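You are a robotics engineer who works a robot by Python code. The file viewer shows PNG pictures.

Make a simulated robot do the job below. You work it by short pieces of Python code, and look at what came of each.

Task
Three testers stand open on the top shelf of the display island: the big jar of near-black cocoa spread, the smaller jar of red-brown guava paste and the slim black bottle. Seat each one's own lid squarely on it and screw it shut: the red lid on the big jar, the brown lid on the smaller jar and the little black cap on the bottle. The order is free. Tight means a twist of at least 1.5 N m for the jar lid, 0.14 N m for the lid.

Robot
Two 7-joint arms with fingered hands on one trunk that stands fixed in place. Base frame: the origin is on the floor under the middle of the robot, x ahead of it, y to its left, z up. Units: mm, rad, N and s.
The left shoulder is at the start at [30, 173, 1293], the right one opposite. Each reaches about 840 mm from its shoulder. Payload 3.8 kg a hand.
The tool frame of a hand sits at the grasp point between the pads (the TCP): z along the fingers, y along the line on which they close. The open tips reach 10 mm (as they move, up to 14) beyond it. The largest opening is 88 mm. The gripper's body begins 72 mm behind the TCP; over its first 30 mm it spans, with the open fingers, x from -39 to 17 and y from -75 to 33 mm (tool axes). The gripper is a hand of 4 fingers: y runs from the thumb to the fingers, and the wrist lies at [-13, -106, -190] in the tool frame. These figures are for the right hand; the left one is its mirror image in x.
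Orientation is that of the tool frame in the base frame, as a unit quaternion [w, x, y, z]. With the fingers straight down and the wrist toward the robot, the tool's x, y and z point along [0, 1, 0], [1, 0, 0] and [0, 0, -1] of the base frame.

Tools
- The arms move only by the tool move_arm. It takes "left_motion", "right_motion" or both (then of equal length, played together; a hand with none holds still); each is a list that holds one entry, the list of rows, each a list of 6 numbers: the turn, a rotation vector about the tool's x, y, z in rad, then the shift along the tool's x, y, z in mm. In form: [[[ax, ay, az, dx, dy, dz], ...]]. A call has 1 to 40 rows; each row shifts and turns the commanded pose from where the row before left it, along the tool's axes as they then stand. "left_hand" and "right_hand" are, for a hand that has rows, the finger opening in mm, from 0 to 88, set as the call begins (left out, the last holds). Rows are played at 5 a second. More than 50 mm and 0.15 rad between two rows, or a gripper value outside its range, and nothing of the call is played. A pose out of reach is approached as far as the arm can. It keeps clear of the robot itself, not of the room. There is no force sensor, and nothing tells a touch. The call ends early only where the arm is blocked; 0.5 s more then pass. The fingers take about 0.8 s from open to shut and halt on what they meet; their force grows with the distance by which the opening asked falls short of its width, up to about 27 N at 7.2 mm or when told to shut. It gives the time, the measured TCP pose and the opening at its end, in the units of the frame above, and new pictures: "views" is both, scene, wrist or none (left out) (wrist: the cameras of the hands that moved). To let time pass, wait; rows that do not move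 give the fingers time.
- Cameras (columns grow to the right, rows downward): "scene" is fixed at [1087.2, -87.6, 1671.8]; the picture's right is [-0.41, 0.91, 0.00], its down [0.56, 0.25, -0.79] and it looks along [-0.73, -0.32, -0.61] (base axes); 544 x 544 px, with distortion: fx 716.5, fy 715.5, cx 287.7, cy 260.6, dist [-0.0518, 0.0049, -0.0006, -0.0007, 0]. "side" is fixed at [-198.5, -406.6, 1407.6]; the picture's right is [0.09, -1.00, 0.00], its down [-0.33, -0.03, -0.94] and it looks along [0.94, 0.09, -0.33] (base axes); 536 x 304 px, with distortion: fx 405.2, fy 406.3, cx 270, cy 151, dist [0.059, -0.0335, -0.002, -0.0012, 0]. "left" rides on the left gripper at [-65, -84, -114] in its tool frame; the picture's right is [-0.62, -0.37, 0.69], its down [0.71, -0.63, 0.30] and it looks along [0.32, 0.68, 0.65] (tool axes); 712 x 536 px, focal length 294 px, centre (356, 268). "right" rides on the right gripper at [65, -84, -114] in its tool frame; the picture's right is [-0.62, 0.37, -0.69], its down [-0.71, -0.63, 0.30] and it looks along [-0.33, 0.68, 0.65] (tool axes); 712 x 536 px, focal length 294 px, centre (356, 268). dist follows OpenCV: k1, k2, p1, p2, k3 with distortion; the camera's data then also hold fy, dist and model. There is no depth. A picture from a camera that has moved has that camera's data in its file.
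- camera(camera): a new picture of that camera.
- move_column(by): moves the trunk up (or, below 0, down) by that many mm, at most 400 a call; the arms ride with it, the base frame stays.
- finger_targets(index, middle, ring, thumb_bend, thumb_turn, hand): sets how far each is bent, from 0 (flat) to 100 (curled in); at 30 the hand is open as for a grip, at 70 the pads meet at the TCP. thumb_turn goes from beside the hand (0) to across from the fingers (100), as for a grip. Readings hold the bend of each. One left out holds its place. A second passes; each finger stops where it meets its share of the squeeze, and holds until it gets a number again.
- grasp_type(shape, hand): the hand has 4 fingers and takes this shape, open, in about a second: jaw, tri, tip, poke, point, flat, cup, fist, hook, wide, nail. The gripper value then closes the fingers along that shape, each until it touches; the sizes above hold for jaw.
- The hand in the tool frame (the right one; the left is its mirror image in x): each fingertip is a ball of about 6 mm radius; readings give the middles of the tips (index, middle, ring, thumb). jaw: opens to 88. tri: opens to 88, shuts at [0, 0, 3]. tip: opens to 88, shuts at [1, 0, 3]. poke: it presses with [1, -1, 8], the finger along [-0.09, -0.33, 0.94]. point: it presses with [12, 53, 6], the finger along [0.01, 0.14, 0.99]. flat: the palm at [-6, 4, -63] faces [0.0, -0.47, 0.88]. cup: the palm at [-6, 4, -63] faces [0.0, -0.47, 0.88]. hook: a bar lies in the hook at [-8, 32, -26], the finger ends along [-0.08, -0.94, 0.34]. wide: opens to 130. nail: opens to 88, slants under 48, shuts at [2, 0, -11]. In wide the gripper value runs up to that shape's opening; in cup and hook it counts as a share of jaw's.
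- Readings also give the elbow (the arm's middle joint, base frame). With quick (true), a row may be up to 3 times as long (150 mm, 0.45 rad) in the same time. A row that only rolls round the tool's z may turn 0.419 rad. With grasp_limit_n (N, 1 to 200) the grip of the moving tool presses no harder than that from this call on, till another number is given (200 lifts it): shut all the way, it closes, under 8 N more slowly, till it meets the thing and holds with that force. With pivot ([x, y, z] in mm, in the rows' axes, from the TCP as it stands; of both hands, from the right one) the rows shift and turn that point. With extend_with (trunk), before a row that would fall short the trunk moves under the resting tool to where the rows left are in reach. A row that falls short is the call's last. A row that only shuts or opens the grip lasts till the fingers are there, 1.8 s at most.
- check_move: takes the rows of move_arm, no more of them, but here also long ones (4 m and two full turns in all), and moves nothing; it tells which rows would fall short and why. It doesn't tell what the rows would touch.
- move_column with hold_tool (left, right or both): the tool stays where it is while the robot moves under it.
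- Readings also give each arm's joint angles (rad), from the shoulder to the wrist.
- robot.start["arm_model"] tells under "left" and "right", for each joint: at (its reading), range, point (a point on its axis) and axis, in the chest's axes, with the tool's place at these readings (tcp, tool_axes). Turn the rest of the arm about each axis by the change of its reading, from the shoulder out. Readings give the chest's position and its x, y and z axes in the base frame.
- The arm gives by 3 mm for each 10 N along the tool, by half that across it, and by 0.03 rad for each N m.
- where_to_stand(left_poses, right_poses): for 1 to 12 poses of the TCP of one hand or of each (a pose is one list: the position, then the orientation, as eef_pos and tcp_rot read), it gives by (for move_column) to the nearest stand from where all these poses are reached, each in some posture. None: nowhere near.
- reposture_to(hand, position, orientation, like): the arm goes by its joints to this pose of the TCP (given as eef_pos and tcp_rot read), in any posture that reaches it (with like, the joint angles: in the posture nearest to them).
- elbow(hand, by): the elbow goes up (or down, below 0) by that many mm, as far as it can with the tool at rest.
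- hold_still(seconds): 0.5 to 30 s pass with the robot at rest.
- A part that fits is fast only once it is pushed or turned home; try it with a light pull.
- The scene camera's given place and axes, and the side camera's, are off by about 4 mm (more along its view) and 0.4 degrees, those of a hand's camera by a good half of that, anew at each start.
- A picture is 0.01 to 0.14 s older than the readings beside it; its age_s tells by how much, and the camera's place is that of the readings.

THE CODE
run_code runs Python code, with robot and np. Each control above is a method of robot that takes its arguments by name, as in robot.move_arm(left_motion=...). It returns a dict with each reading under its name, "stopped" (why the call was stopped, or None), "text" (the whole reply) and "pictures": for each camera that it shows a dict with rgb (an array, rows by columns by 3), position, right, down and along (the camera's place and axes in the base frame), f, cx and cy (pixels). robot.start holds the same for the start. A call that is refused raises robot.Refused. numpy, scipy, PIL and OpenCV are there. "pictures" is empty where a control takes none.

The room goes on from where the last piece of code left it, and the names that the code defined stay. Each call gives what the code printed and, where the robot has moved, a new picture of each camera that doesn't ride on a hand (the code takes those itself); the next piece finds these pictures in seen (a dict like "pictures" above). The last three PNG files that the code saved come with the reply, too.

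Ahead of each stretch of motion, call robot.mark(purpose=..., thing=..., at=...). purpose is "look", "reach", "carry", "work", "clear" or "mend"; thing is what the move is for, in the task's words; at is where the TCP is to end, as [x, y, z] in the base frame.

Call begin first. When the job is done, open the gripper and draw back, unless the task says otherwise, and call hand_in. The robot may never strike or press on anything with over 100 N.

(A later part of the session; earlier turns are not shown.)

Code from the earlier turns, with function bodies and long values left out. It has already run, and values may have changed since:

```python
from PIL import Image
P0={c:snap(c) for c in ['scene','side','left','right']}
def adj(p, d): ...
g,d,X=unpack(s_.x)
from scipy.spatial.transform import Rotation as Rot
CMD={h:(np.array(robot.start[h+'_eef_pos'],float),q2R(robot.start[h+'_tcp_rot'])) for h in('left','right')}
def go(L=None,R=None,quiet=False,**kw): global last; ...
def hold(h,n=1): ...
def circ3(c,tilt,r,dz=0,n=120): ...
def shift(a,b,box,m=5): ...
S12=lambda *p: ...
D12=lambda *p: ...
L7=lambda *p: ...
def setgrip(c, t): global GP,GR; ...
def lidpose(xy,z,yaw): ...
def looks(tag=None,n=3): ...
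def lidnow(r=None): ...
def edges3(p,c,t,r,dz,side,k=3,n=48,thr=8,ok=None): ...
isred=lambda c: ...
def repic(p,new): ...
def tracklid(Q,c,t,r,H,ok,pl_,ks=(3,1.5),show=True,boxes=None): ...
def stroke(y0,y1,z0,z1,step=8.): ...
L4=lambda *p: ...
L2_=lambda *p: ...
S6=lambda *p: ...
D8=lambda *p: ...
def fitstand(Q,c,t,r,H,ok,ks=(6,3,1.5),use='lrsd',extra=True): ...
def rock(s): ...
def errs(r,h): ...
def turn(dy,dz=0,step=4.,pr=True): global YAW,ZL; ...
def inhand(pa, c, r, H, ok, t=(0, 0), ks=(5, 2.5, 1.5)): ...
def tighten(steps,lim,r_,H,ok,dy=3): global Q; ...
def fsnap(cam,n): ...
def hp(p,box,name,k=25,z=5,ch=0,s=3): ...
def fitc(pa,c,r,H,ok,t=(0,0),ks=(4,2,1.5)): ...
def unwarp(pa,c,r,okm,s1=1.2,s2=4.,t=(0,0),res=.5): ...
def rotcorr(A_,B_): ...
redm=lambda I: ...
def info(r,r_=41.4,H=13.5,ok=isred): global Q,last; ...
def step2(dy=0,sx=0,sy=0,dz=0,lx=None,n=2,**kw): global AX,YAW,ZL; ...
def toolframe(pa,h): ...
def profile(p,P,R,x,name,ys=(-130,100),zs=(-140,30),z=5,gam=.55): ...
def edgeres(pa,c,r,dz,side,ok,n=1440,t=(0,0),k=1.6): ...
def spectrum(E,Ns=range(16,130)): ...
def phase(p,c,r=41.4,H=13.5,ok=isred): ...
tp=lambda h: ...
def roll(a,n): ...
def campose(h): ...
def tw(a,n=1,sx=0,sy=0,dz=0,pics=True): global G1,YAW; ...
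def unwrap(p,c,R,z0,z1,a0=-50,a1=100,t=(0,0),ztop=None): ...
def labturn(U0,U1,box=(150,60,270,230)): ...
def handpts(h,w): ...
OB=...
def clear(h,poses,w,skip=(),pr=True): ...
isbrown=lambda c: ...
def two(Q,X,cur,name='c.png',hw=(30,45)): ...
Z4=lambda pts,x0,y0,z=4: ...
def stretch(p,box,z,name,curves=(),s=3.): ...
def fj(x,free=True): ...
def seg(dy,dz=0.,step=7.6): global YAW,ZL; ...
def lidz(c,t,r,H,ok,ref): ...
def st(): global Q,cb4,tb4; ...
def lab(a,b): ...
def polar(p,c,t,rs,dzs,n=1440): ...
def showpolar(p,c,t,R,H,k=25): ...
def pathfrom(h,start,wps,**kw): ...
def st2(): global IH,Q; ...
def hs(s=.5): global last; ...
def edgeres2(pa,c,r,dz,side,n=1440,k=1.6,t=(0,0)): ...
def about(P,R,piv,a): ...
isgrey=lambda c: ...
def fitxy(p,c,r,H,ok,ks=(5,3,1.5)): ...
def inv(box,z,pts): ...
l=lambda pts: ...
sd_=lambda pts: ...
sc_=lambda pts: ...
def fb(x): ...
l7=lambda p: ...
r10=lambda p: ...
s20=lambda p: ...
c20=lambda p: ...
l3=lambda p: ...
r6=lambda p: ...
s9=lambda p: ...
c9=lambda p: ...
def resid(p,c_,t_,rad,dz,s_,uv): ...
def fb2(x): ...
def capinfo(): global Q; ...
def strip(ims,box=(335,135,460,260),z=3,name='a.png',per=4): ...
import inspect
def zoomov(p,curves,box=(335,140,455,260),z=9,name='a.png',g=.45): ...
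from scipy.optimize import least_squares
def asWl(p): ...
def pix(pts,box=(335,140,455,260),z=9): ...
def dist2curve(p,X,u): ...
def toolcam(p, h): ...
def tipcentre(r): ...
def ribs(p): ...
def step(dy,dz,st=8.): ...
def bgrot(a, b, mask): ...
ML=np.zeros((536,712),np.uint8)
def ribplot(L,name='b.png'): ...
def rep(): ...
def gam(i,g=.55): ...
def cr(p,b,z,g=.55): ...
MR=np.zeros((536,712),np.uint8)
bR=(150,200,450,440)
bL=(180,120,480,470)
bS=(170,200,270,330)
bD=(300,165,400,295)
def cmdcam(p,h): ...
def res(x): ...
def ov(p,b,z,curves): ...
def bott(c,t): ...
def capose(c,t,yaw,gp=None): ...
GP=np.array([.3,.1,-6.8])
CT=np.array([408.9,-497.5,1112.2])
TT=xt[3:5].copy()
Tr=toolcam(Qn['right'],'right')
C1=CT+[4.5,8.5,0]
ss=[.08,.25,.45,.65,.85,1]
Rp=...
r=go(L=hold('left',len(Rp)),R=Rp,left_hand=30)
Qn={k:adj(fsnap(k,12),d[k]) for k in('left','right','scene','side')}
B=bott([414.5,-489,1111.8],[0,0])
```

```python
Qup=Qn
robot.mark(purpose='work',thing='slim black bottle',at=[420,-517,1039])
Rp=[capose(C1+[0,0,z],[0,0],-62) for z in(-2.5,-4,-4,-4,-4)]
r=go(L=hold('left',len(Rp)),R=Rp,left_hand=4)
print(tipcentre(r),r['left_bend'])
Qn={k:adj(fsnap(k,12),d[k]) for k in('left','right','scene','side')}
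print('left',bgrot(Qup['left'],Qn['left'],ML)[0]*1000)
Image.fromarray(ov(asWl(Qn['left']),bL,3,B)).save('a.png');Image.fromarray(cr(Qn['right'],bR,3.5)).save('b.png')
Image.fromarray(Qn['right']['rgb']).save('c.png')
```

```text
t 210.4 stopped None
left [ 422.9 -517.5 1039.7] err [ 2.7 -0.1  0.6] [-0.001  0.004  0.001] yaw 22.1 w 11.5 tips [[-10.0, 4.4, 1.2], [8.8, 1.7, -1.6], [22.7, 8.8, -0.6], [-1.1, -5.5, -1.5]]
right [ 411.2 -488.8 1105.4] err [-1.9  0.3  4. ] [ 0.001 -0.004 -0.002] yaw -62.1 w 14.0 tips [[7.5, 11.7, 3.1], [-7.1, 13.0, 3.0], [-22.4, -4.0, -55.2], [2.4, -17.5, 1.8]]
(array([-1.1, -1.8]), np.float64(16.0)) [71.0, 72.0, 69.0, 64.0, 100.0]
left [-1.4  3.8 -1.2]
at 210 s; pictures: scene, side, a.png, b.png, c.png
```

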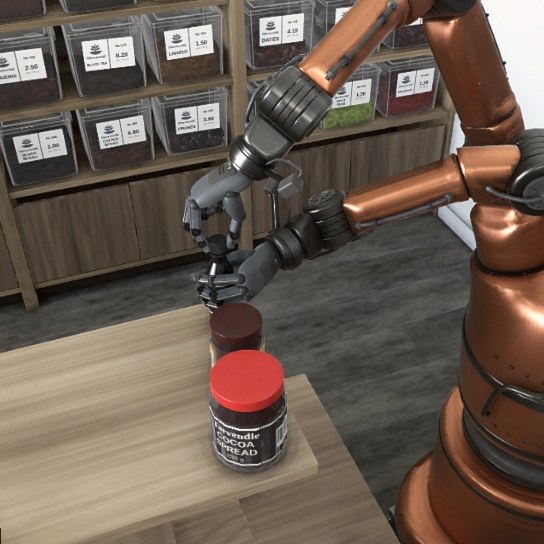

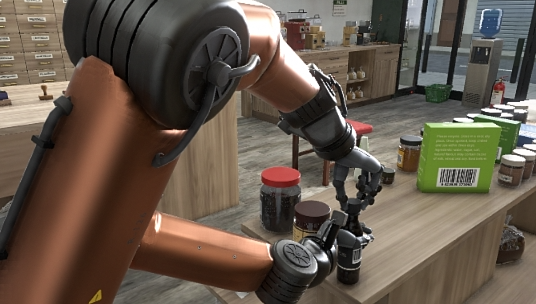

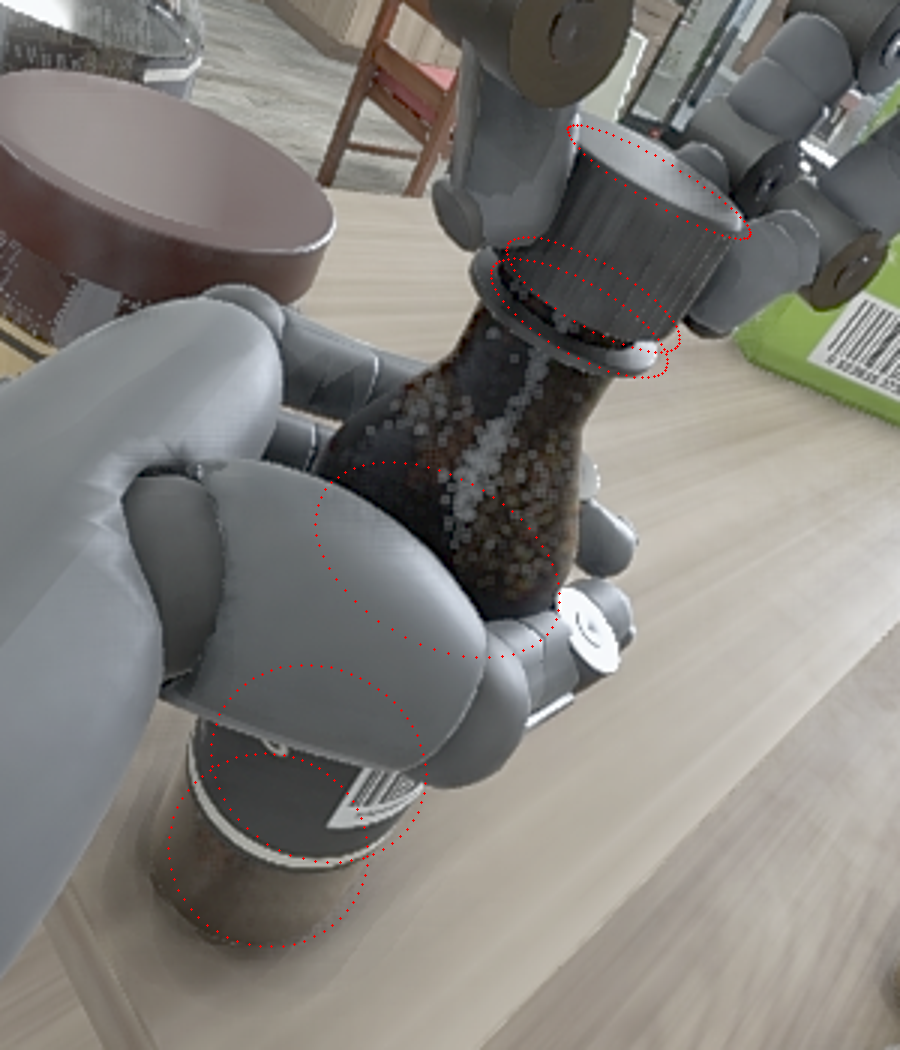

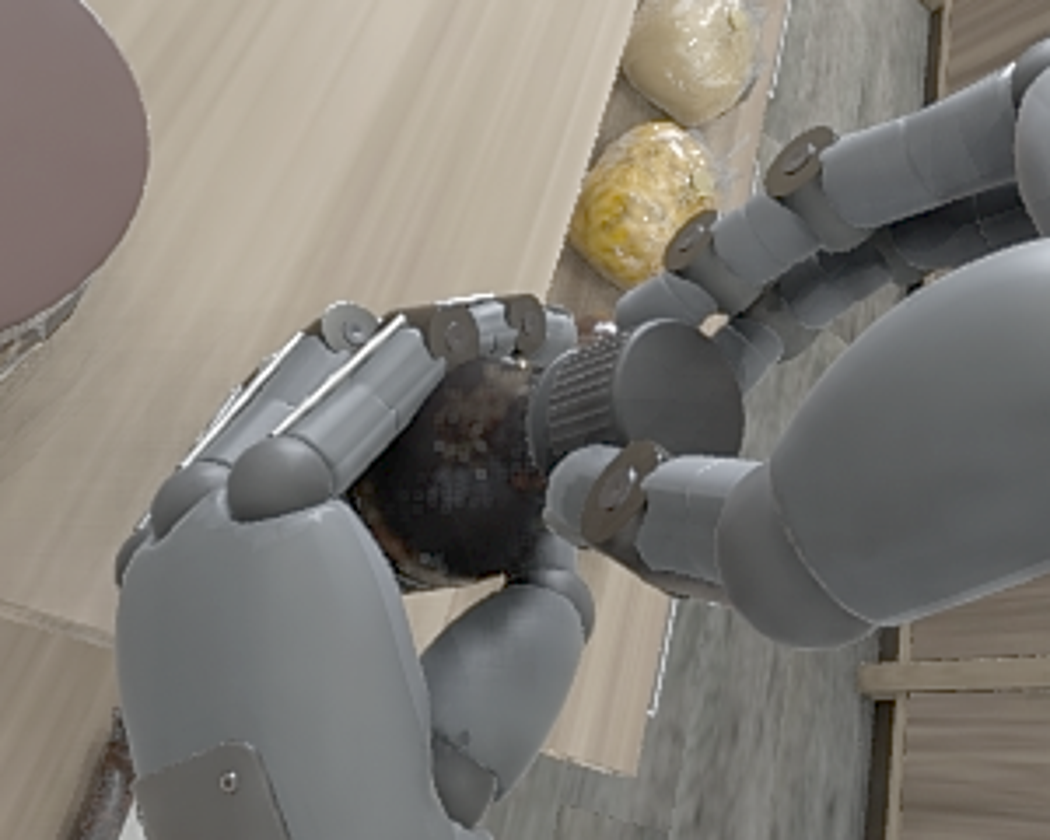

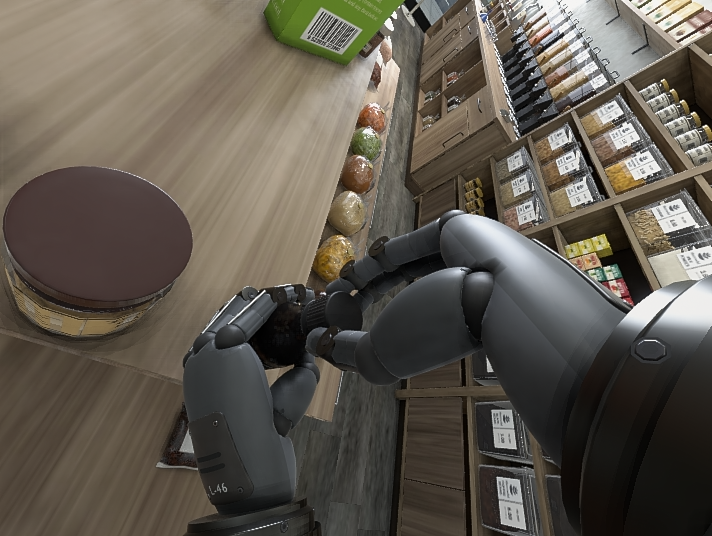

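```python
Qb=Qn
GP=np.array([-.3,-1.2,-5.5]);P,R=CMD['right'];AX=(P+R@GP)[:2];ZL=(P+R@GP)[2];YAW=-62.
robot.mark(purpose='work',thing='little black cap',at=[round(float(v),1) for v in P])
Rp=[]
for s in(.5,1):
    p_,R_=lidpose(AX,ZL,YAW-16*s);Rp.append((p_+R_@[1.8*s,0,0],R_))
r=go(R=Rp);YAW-=16
print(tipcentre(r),r['right_bend'],errs(r,'left'),r['left_fingertips'])
Qa={k:adj(fsnap(k,8),d[k]) for k in('left','right')}
print('left',bgrot(Qb['left'],Qa['left'],ML)[0]*1000,campose('right'),robot.camera(camera='side')['text'][:60])
Image.fromarray(np.hstack([cr(Qb['left'],bL,2.6),cr(Qa['left'],bL,2.6)])).save('a.png')
Image.fromarray(np.hstack([cr(Qb['right'],(290,265,390,365),7),cr(Qa['right'],(290,265,390,365),7)])).save('b.png')
```

```text
t 211.3 stopped None
right [ 413.1 -488.1 1106.2] err [-1.5  0.8  4.8] [0.004 0.002 0.001] yaw -77.9 w 13.9 tips [[7.8, 10.8, 3.2], [-6.4, 14.0, 2.3], [-22.4, -4.0, -55.2], [-4.2, -17.1, 2.1]]
(array([-2.4, -1.3]), np.float64(15.9)) [65.0, 63.0, 100.0, 60.0, 100.0] (array([ 2.731, -0.748,  0.213]), array([-0.002,  0.004, -0.002])) [[-10.2, 3.0, 0.2], [8.8, 1.7, -1.6], [23.0, 8.1, -2.0], [-1.1, -5.5, -1.5]]
left [-0.4  1.1 -3.4] (array([-1.3, -0.1,  3.5]), array([0.001, 0.003, 0.003])) taken
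at 211 s; pictures: scene, side, a.png, b.png
```

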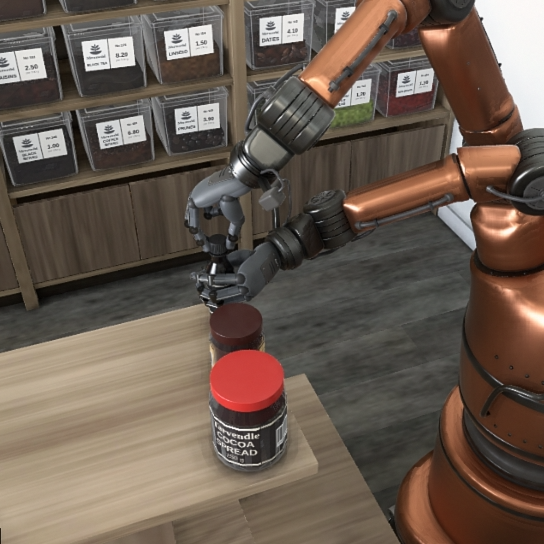

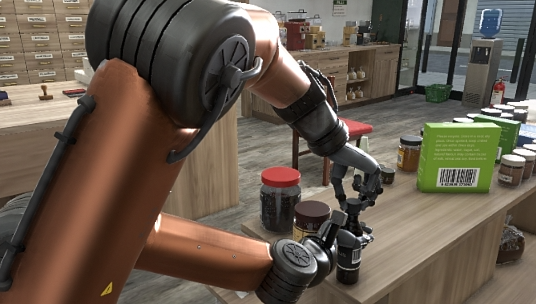

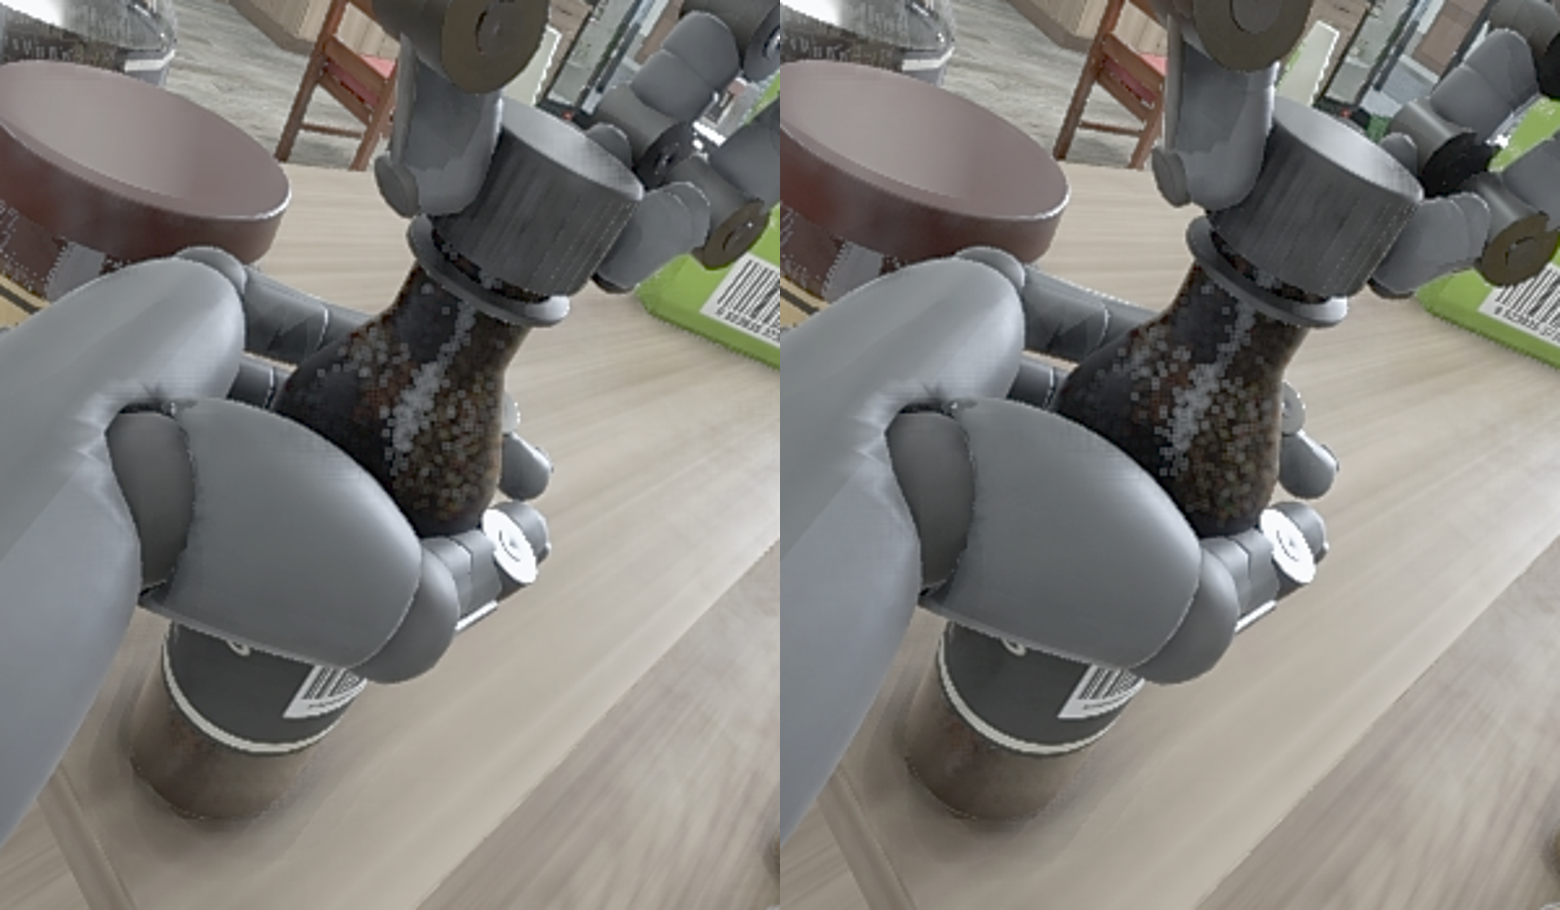

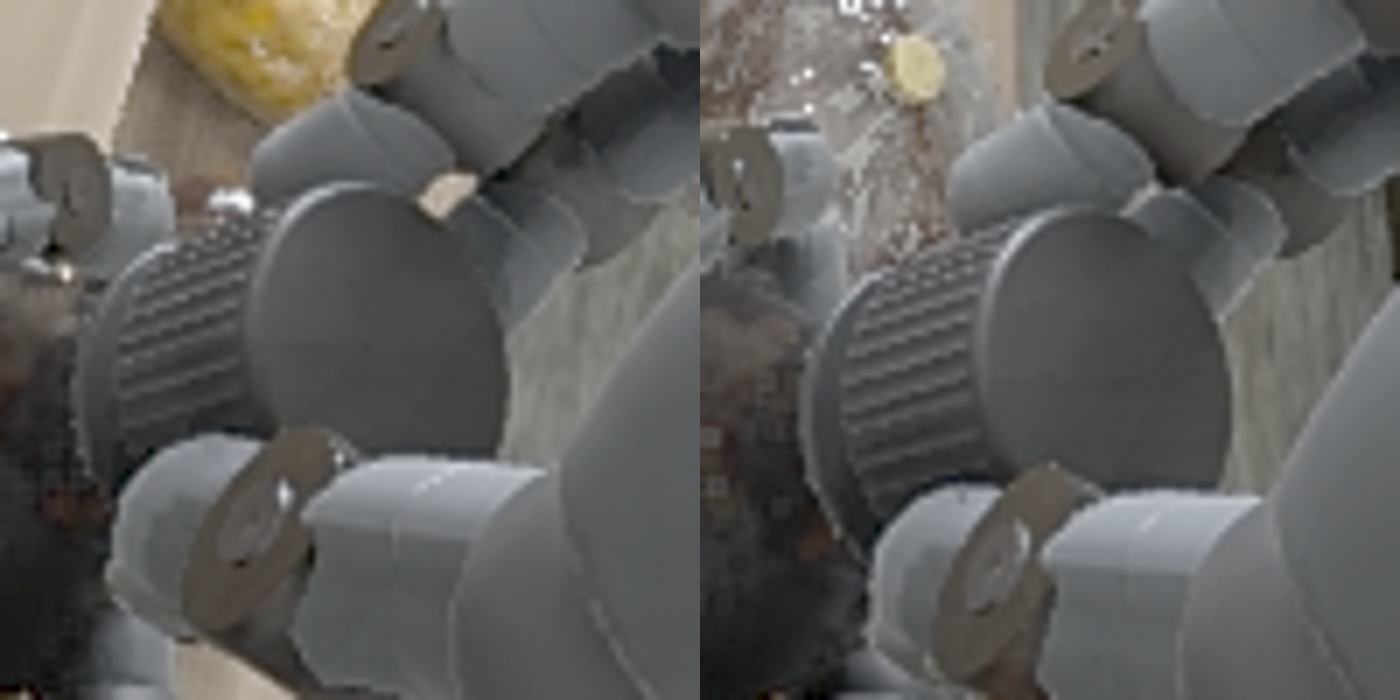

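```python
QA=[Qa]
def wait1():
    global Qa
    r=hs(.5);tx=r['right_fingertips'][3][0]
    if tx>3.5:
        Qx={k:adj(fsnap(k,1),d[k]) for k in('right',)}
        go(R=hold('right',2),right_hand=50);print('OPENED');QA.append(Qx);return r
    Qa={k:adj(fsnap(k,6),d[k]) for k in('left','right')};QA.append(Qa)
    print(tipcentre(r),'left',bgrot(Qb['left'],Qa['left'],ML)[0]*1000,'right since twist',bgrot(QA[0]['right'],Qa['right'],MR)[0]*1000)
    return r
Image.fromarray(Qa['right']['rgb']).save('c.png')
MR=np.zeros((536,712),np.uint8);MR[5:195,330:705]=255;MR[195:265,620:705]=255;MR[420:530,400:540]=255
r=wait1()
Image.fromarray(np.hstack([cr(QA[0]['left'],bL,2.6),cr(Qa['left'],bL,2.6)])).save('a.png')
Image.fromarray(np.hstack([cr(QA[0]['right'],(290,265,390,365),7),cr(Qa['right'],(290,265,390,365),7)])).save('b.png')
```

```text
211.8 R [-1.4  1.   4.9] [0.004 0.002 0.003] L [ 2.7 -0.7  0.5] [-0.001  0.002 -0.004] [65.0, 63.0, 100.0, 60.0, 100.0] [[7.8, 10.8, 3.2], [-6.2, 13.9, 2.7], [-22.4, -4.0, -55.2], [-3.7, -17.5, 2.0]]
(array([-2.3, -1.6]), np.float64(16.0)) left [-0.6  0.9 -4.6] right since twist [ 0.3 -0.2  0. ]
at 212 s; pictures: scene, side, c.png, a.png, b.png
```

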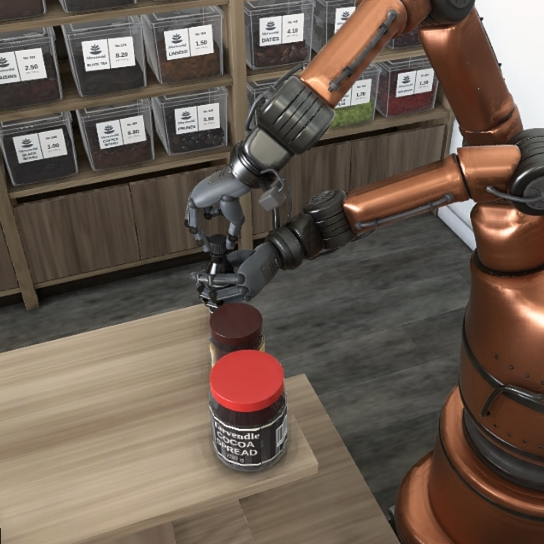

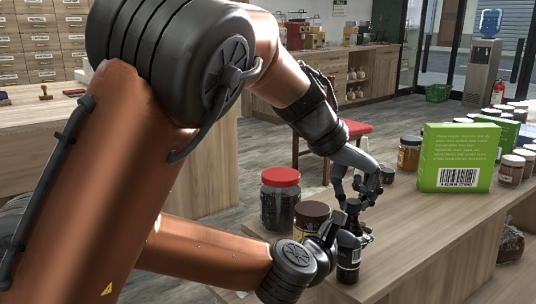

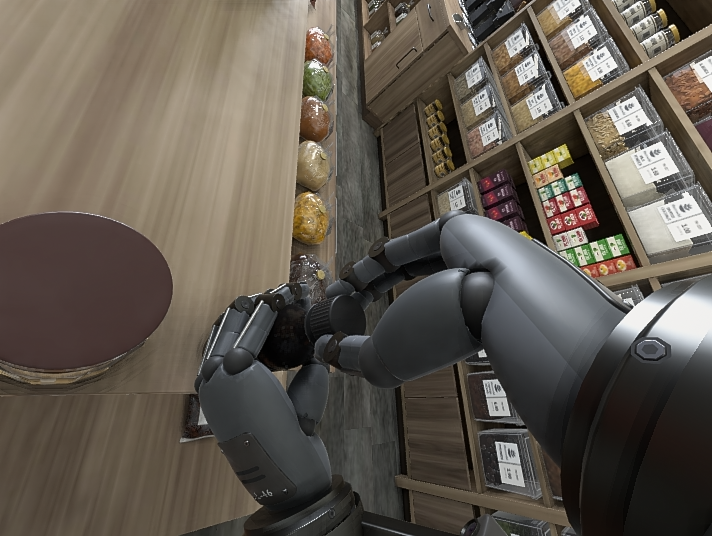

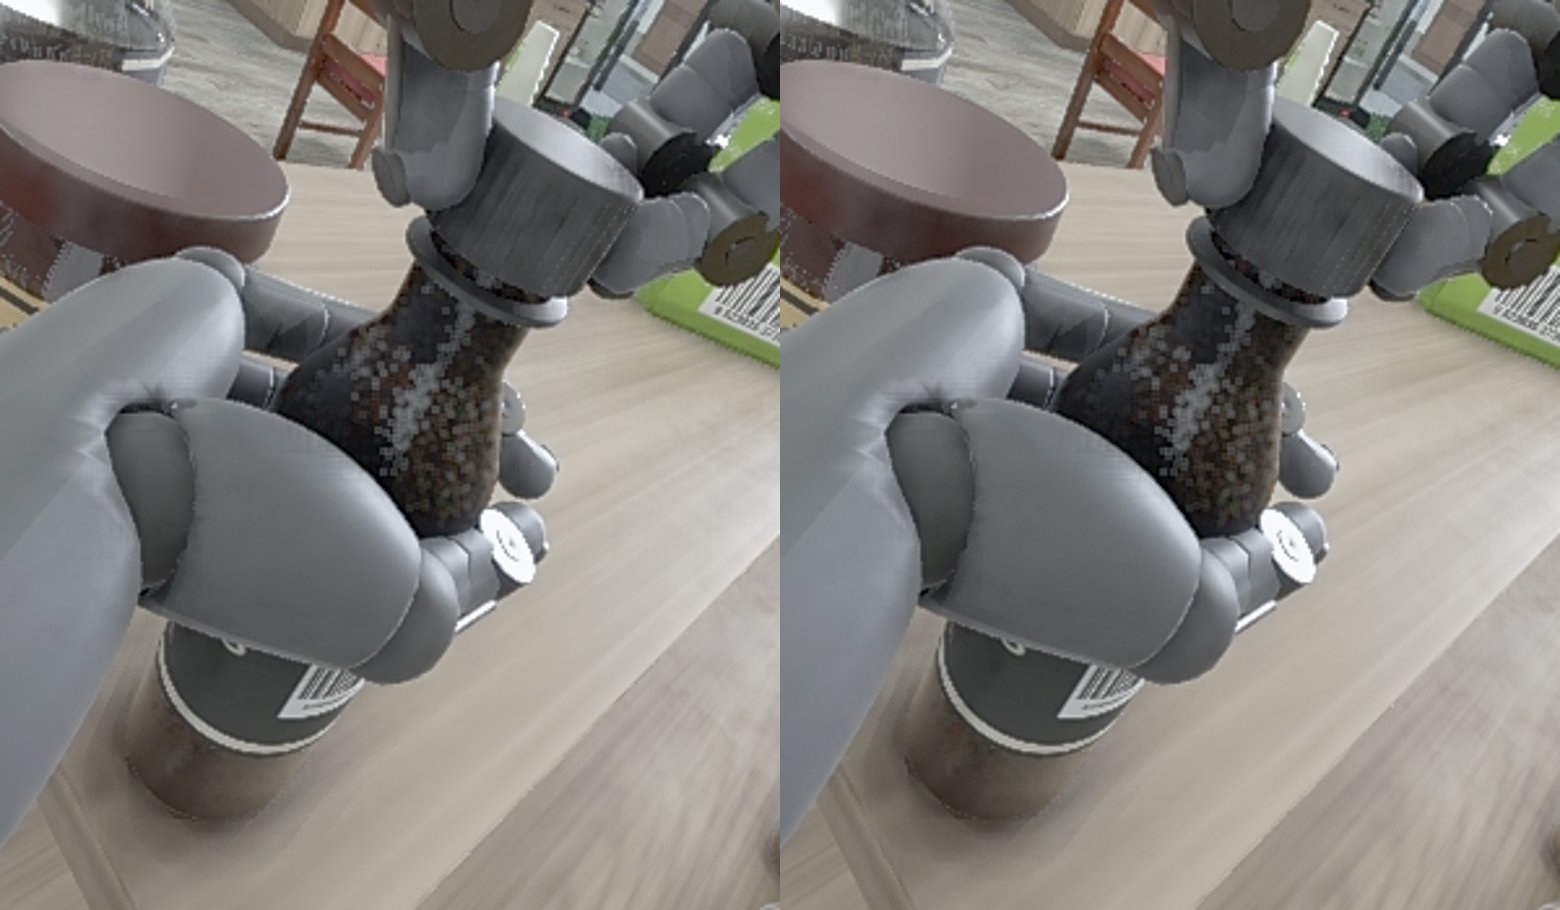

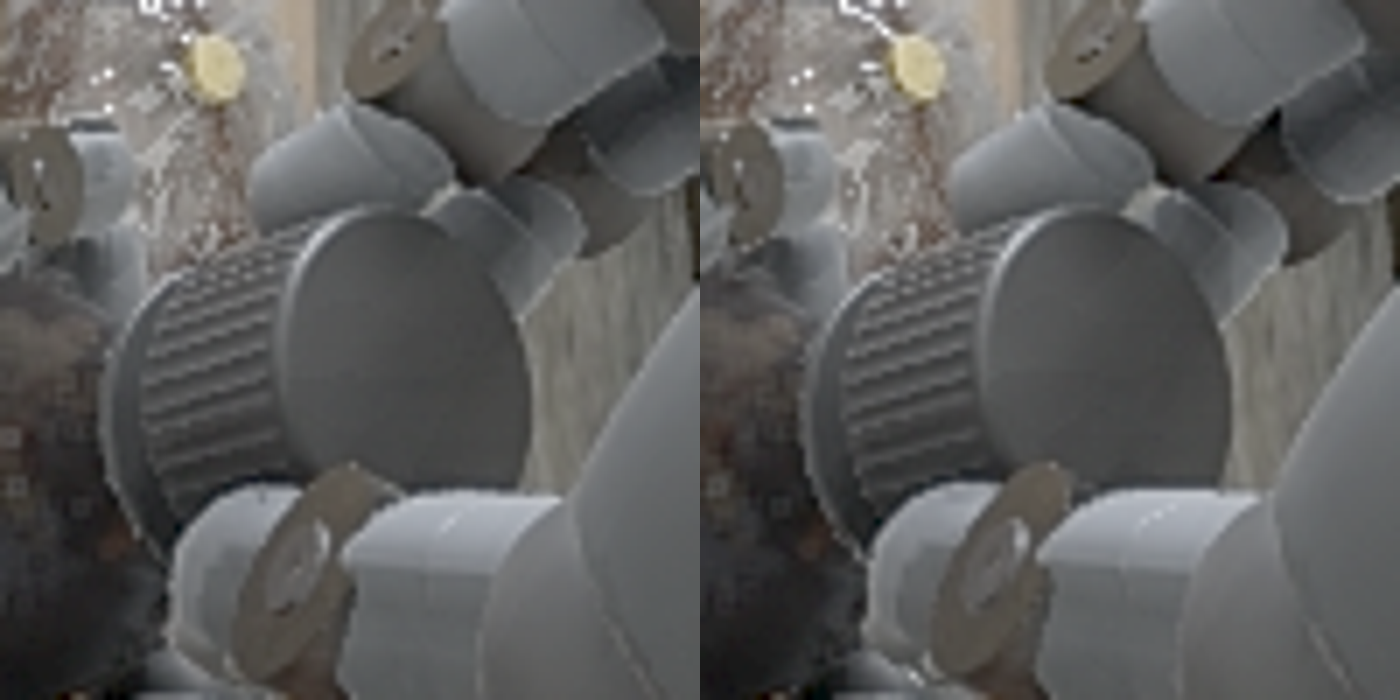

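```python
r=wait1()
Image.fromarray(np.hstack([cr(QA[0]['left'],bL,2),cr(Qa['left'],bL,2)])).save('a.png')
Image.fromarray(np.hstack([cr(QA[0]['right'],(290,265,390,365),6),cr(Qa['right'],(290,265,390,365),6)])).save('b.png')
```

```text
212.3 R [-0.7  1.6  4.3] [0.006 0.001 0.009] L [ 2.6 -0.7  2. ] [ 0.003 -0.006 -0.008] [65.0, 64.0, 100.0, 60.0, 100.0] [[7.8, 10.8, 3.2], [-9.5, 12.7, 3.3], [-22.4, -4.0, -55.2], [-3.7, -17.5, 2.0]]
(array([-2.3, -1.6]), np.float64(16.0)) left [ 5.2 -7.9 -8.5] right since twist [ 0.6 -0.8  3.9]
at 212 s; pictures: scene, side, a.png, b.png
```

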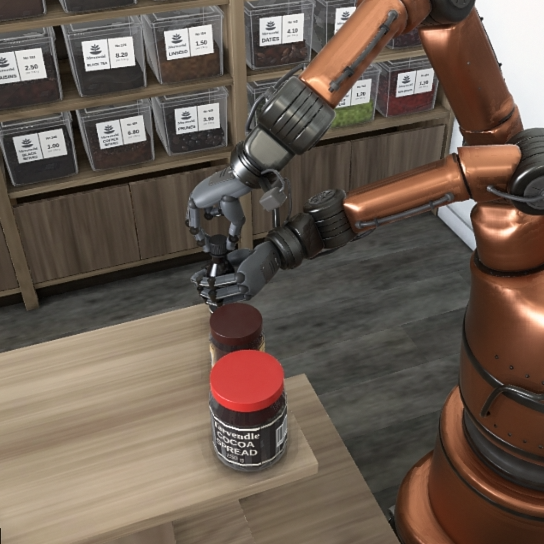

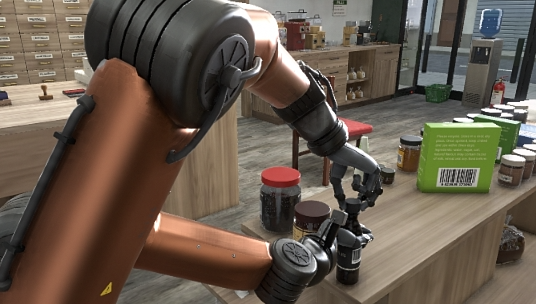

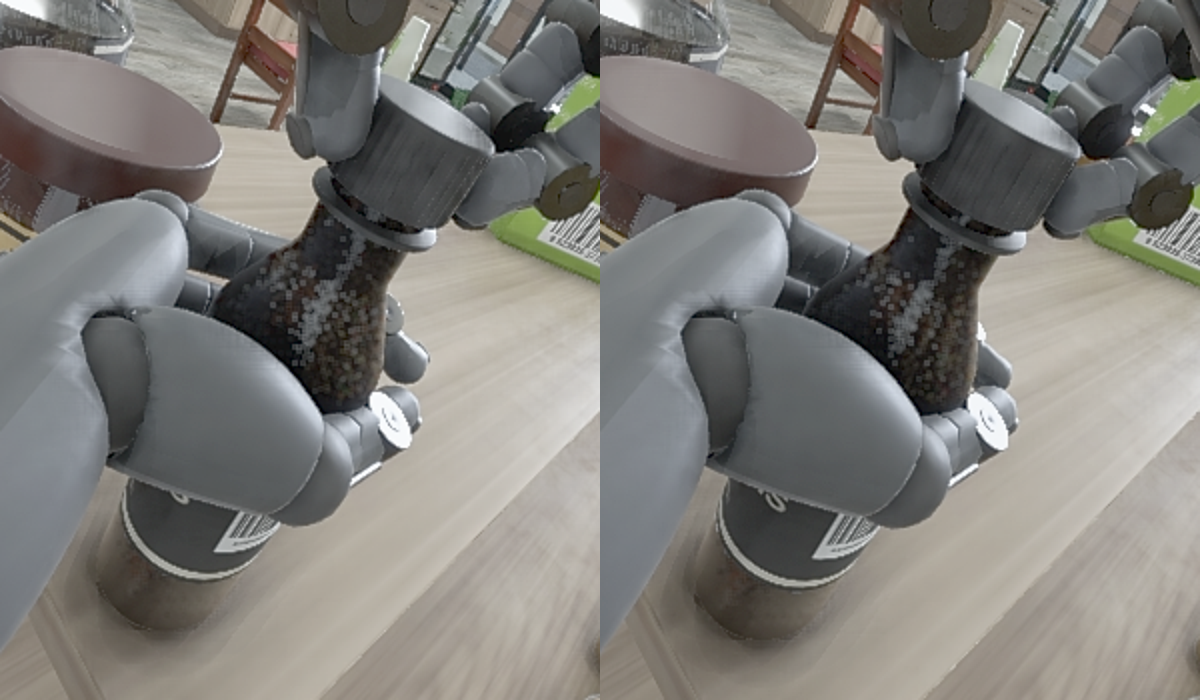

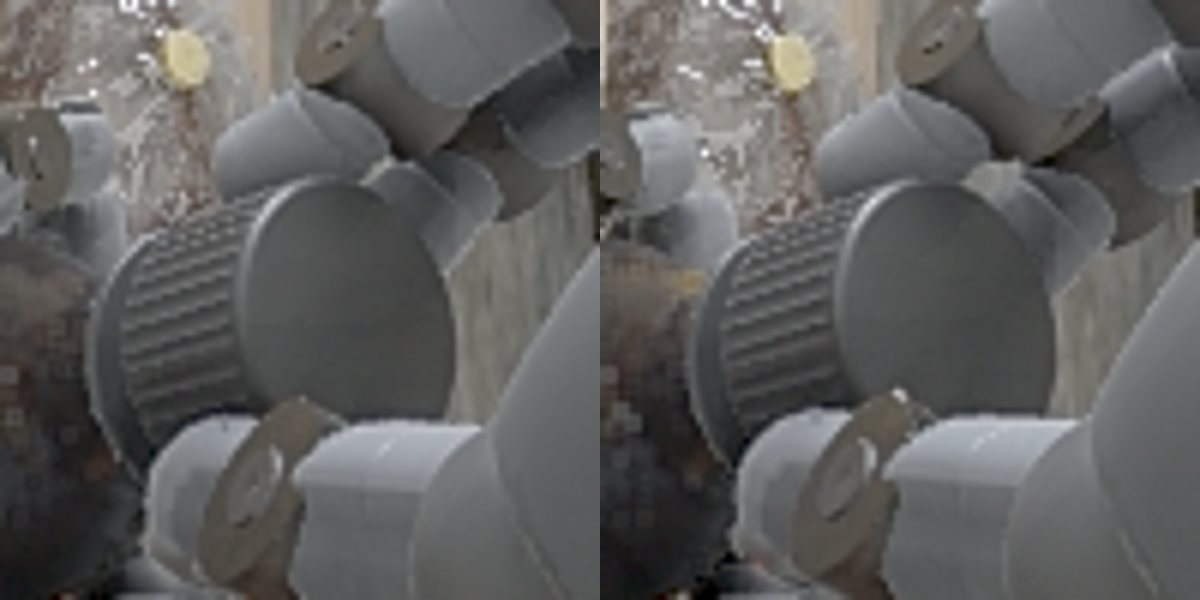

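```python
Qload=Qa
robot.mark(purpose='clear',thing='little black cap',at=[round(float(v),1) for v in CMD['right'][0]])
r=go(R=hold('right',2),right_hand=52)
Qn={k:adj(fsnap(k,12),d[k]) for k in('left','right','scene','side')}
print('right spring-back mrad',bgrot(Qload['right'],Qn['right'],MR)[0]*1000,'from first twist',bgrot(QA[0]['right'],Qn['right'],MR)[0]*1000)
print('left',bgrot(Qload['left'],Qn['left'],ML)[0]*1000,r['left_fingertips'],r['left_bend'])
Image.fromarray(ov(asWl(Qn['left']),bL,3,B)).save('a.png');Image.fromarray(cr(Qn['right'],bR,3.5)).save('b.png')
Image.fromarray(np.hstack([ov(Qn['scene'],bS,6,B),ov(Qn['side'],bD,6,B)])).save('c.png')
```

```text
t 214.0 stopped None
right [ 413.8 -489.  1104.2] err [-0.8 -0.1  2.8] [0.004 0.002 0.001] yaw -77.9 w 51.8 tips [[7.8, 32.1, 3.4], [-6.9, 32.3, 2.5], [-20.1, -6.3, -46.0], [-0.9, -32.6, 2.1]]
right spring-back mrad [-0.4  0.1 -7.8] from first twist [ 0.2 -0.5 -3.8]
left [-3.4  1.8  8.6] [[-5.7, 5.4, 1.4], [8.8, 1.7, -1.6], [21.7, 6.2, -1.3], [-1.2, -4.3, -0.9]] [71.0, 72.0, 71.0, 64.0, 100.0]
at 214 s; pictures: scene, side, a.png, b.png, c.png
```

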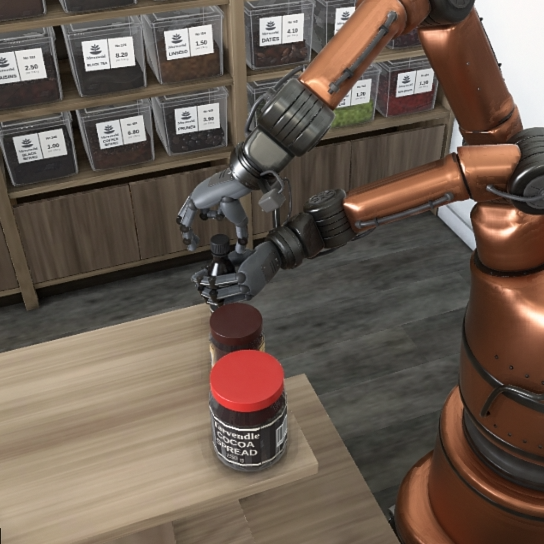

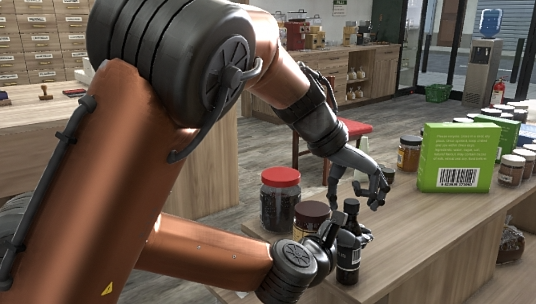

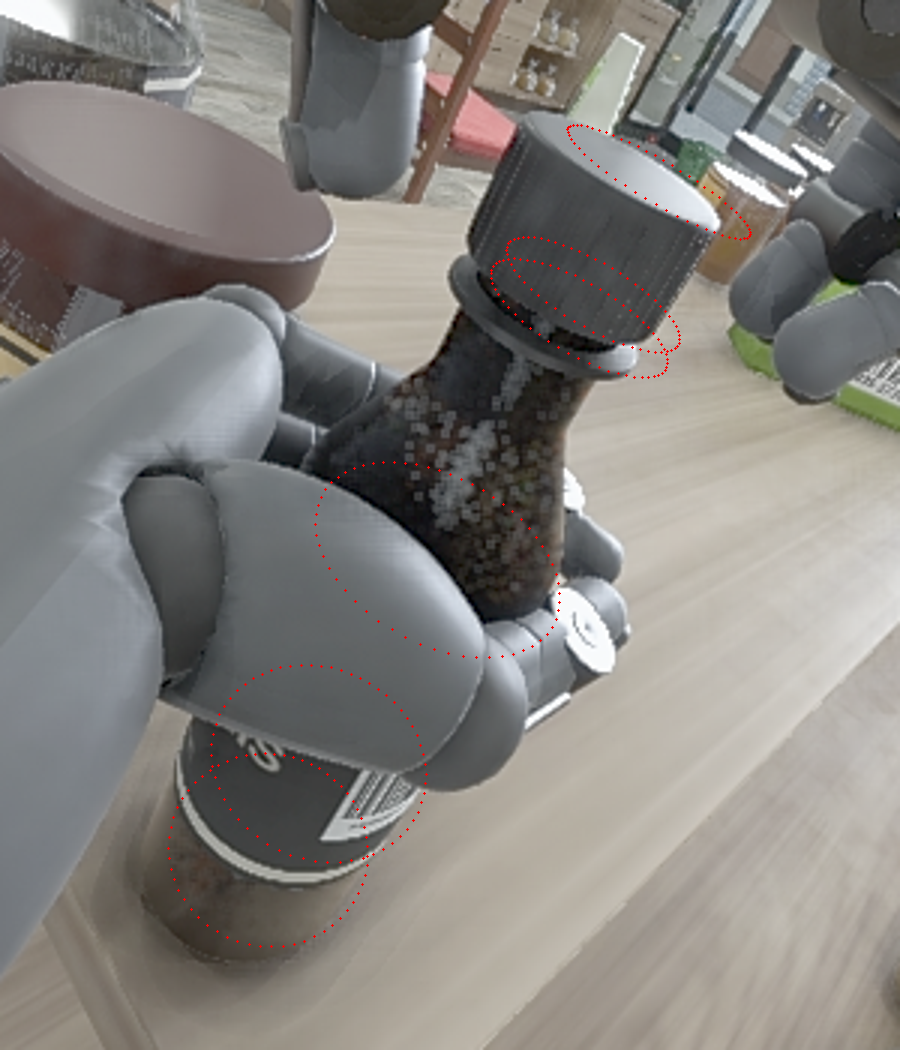

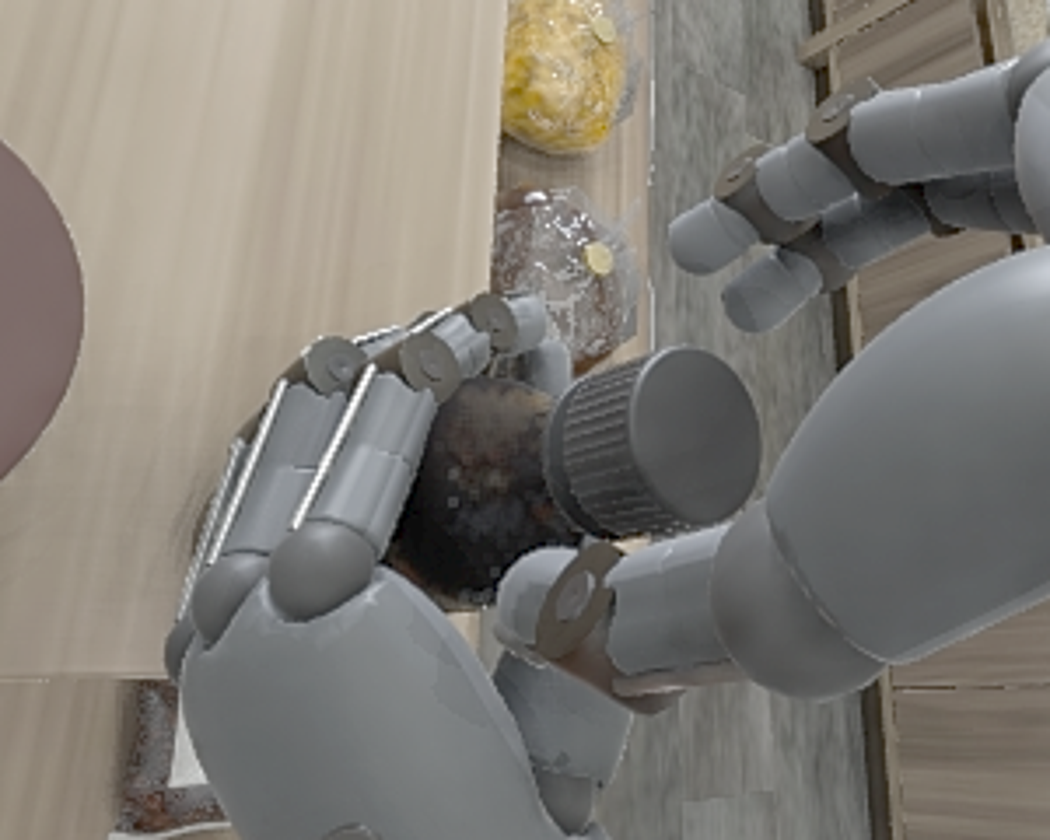

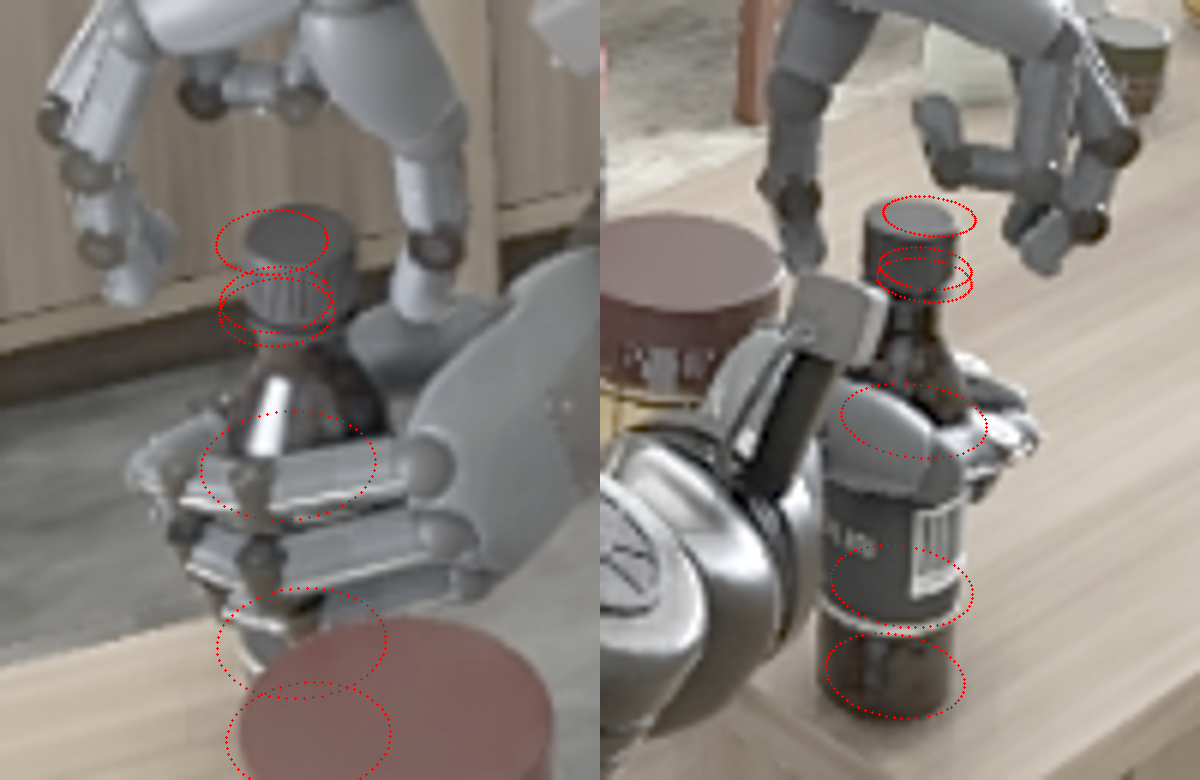

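```python
Wl2=asWl(Qn['left'])
l_top=pix([(530,113),(580,119),(640,150),(700,198),(719,225)],bL,3)
l_bot=pix([(469,245),(490,280),(540,318),(590,340),(625,346)],bL,3)
l_col=pix([(462,256),(449,278),(475,318),(530,358),(590,378),(625,376),(637,358)],bL,3)
l_lab=pix([(180,765),(185,800),(210,840),(250,870),(300,880),(345,868)],bL,3)
l_base=pix([(142,895),(165,930),(205,955),(250,963)],bL,3)
d_lab=pix(np.array([(822,605),(850,624),(890,633),(930,629),(958,610)])-[600,0],bD,6)
d_base=pix(np.array([(818,685),(845,708),(885,717),(925,711),(950,692)])-[600,0],bD,6)
d_top=pix(np.array([(865,215),(885,200),(915,197),(945,204),(958,220)])-[600,0],bD,6)
s_top=pix([(243,235),(265,210),(300,203),(335,210),(355,235)],bS,6)
def res(x):
    c=x[:3];t=x[3:5]
    return np.r_[dist2curve(Wl2,circ3(c,t,12.3,0,720),l_top),dist2curve(Wl2,circ3(c,t,12.5,-15.9,720),l_bot),dist2curve(Wl2,circ3(c,t,12.9,x[5],720),l_col),dist2curve(Wl2,circ3(c,t,20.2,-118.3,720),l_lab),dist2curve(Wl2,circ3(c,t,20,-148.8,720),l_base),
      dist2curve(Qn['side'],circ3(c,t,20.2,-118.3,720),d_lab),dist2curve(Qn['side'],circ3(c,t,20,-148.8,720),d_base),dist2curve(Qn['side'],circ3(c,t,12.4,0,720),d_top),dist2curve(Qn['scene'],circ3(c,t,12.4,0,720),s_top)]
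s_=least_squares(res,[410,-485,1111.5,0,0,-19.5]);xf=s_.x;print(xf.round(3),np.abs(s_.fun).mean())
ax=Rot.from_rotvec([xf[3],xf[4],0]).apply([0,0,1]);base=xf[:3]-149.8*ax;print('tilt',np.degrees(np.arccos(ax[2])),'base',base,'edge',(base[0]-586.6)*.706-(base[1]+268)*.708)
B=bott(xf[:3],xf[3:5])
Image.fromarray(ov(Wl2,bL,3,B)).save('a.png')
print(P0.keys())
Image.fromarray(np.hstack([cr(P0['side'],(315,180,385,295),8),cr(Qn['side'],(315,180,385,295),8)])).save('b.png')
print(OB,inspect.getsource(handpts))
```

```text
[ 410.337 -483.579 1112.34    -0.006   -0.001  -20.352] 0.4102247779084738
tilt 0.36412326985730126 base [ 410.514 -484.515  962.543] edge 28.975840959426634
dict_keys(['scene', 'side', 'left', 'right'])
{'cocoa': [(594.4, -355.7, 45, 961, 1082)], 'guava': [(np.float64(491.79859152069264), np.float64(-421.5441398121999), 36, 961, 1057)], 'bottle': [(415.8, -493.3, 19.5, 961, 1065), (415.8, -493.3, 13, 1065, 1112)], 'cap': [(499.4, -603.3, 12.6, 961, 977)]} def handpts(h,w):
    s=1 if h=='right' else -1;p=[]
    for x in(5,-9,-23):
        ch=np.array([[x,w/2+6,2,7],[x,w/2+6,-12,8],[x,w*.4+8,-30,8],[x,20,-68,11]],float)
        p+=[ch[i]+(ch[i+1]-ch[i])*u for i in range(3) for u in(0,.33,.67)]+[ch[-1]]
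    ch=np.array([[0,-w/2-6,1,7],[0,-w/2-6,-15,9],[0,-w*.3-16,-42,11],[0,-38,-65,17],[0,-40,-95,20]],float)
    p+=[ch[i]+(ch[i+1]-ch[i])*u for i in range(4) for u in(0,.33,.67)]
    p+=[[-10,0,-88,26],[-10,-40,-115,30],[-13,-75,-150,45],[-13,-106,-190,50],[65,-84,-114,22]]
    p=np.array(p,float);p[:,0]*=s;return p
at 214 s; pictures: a.png, b.png
```

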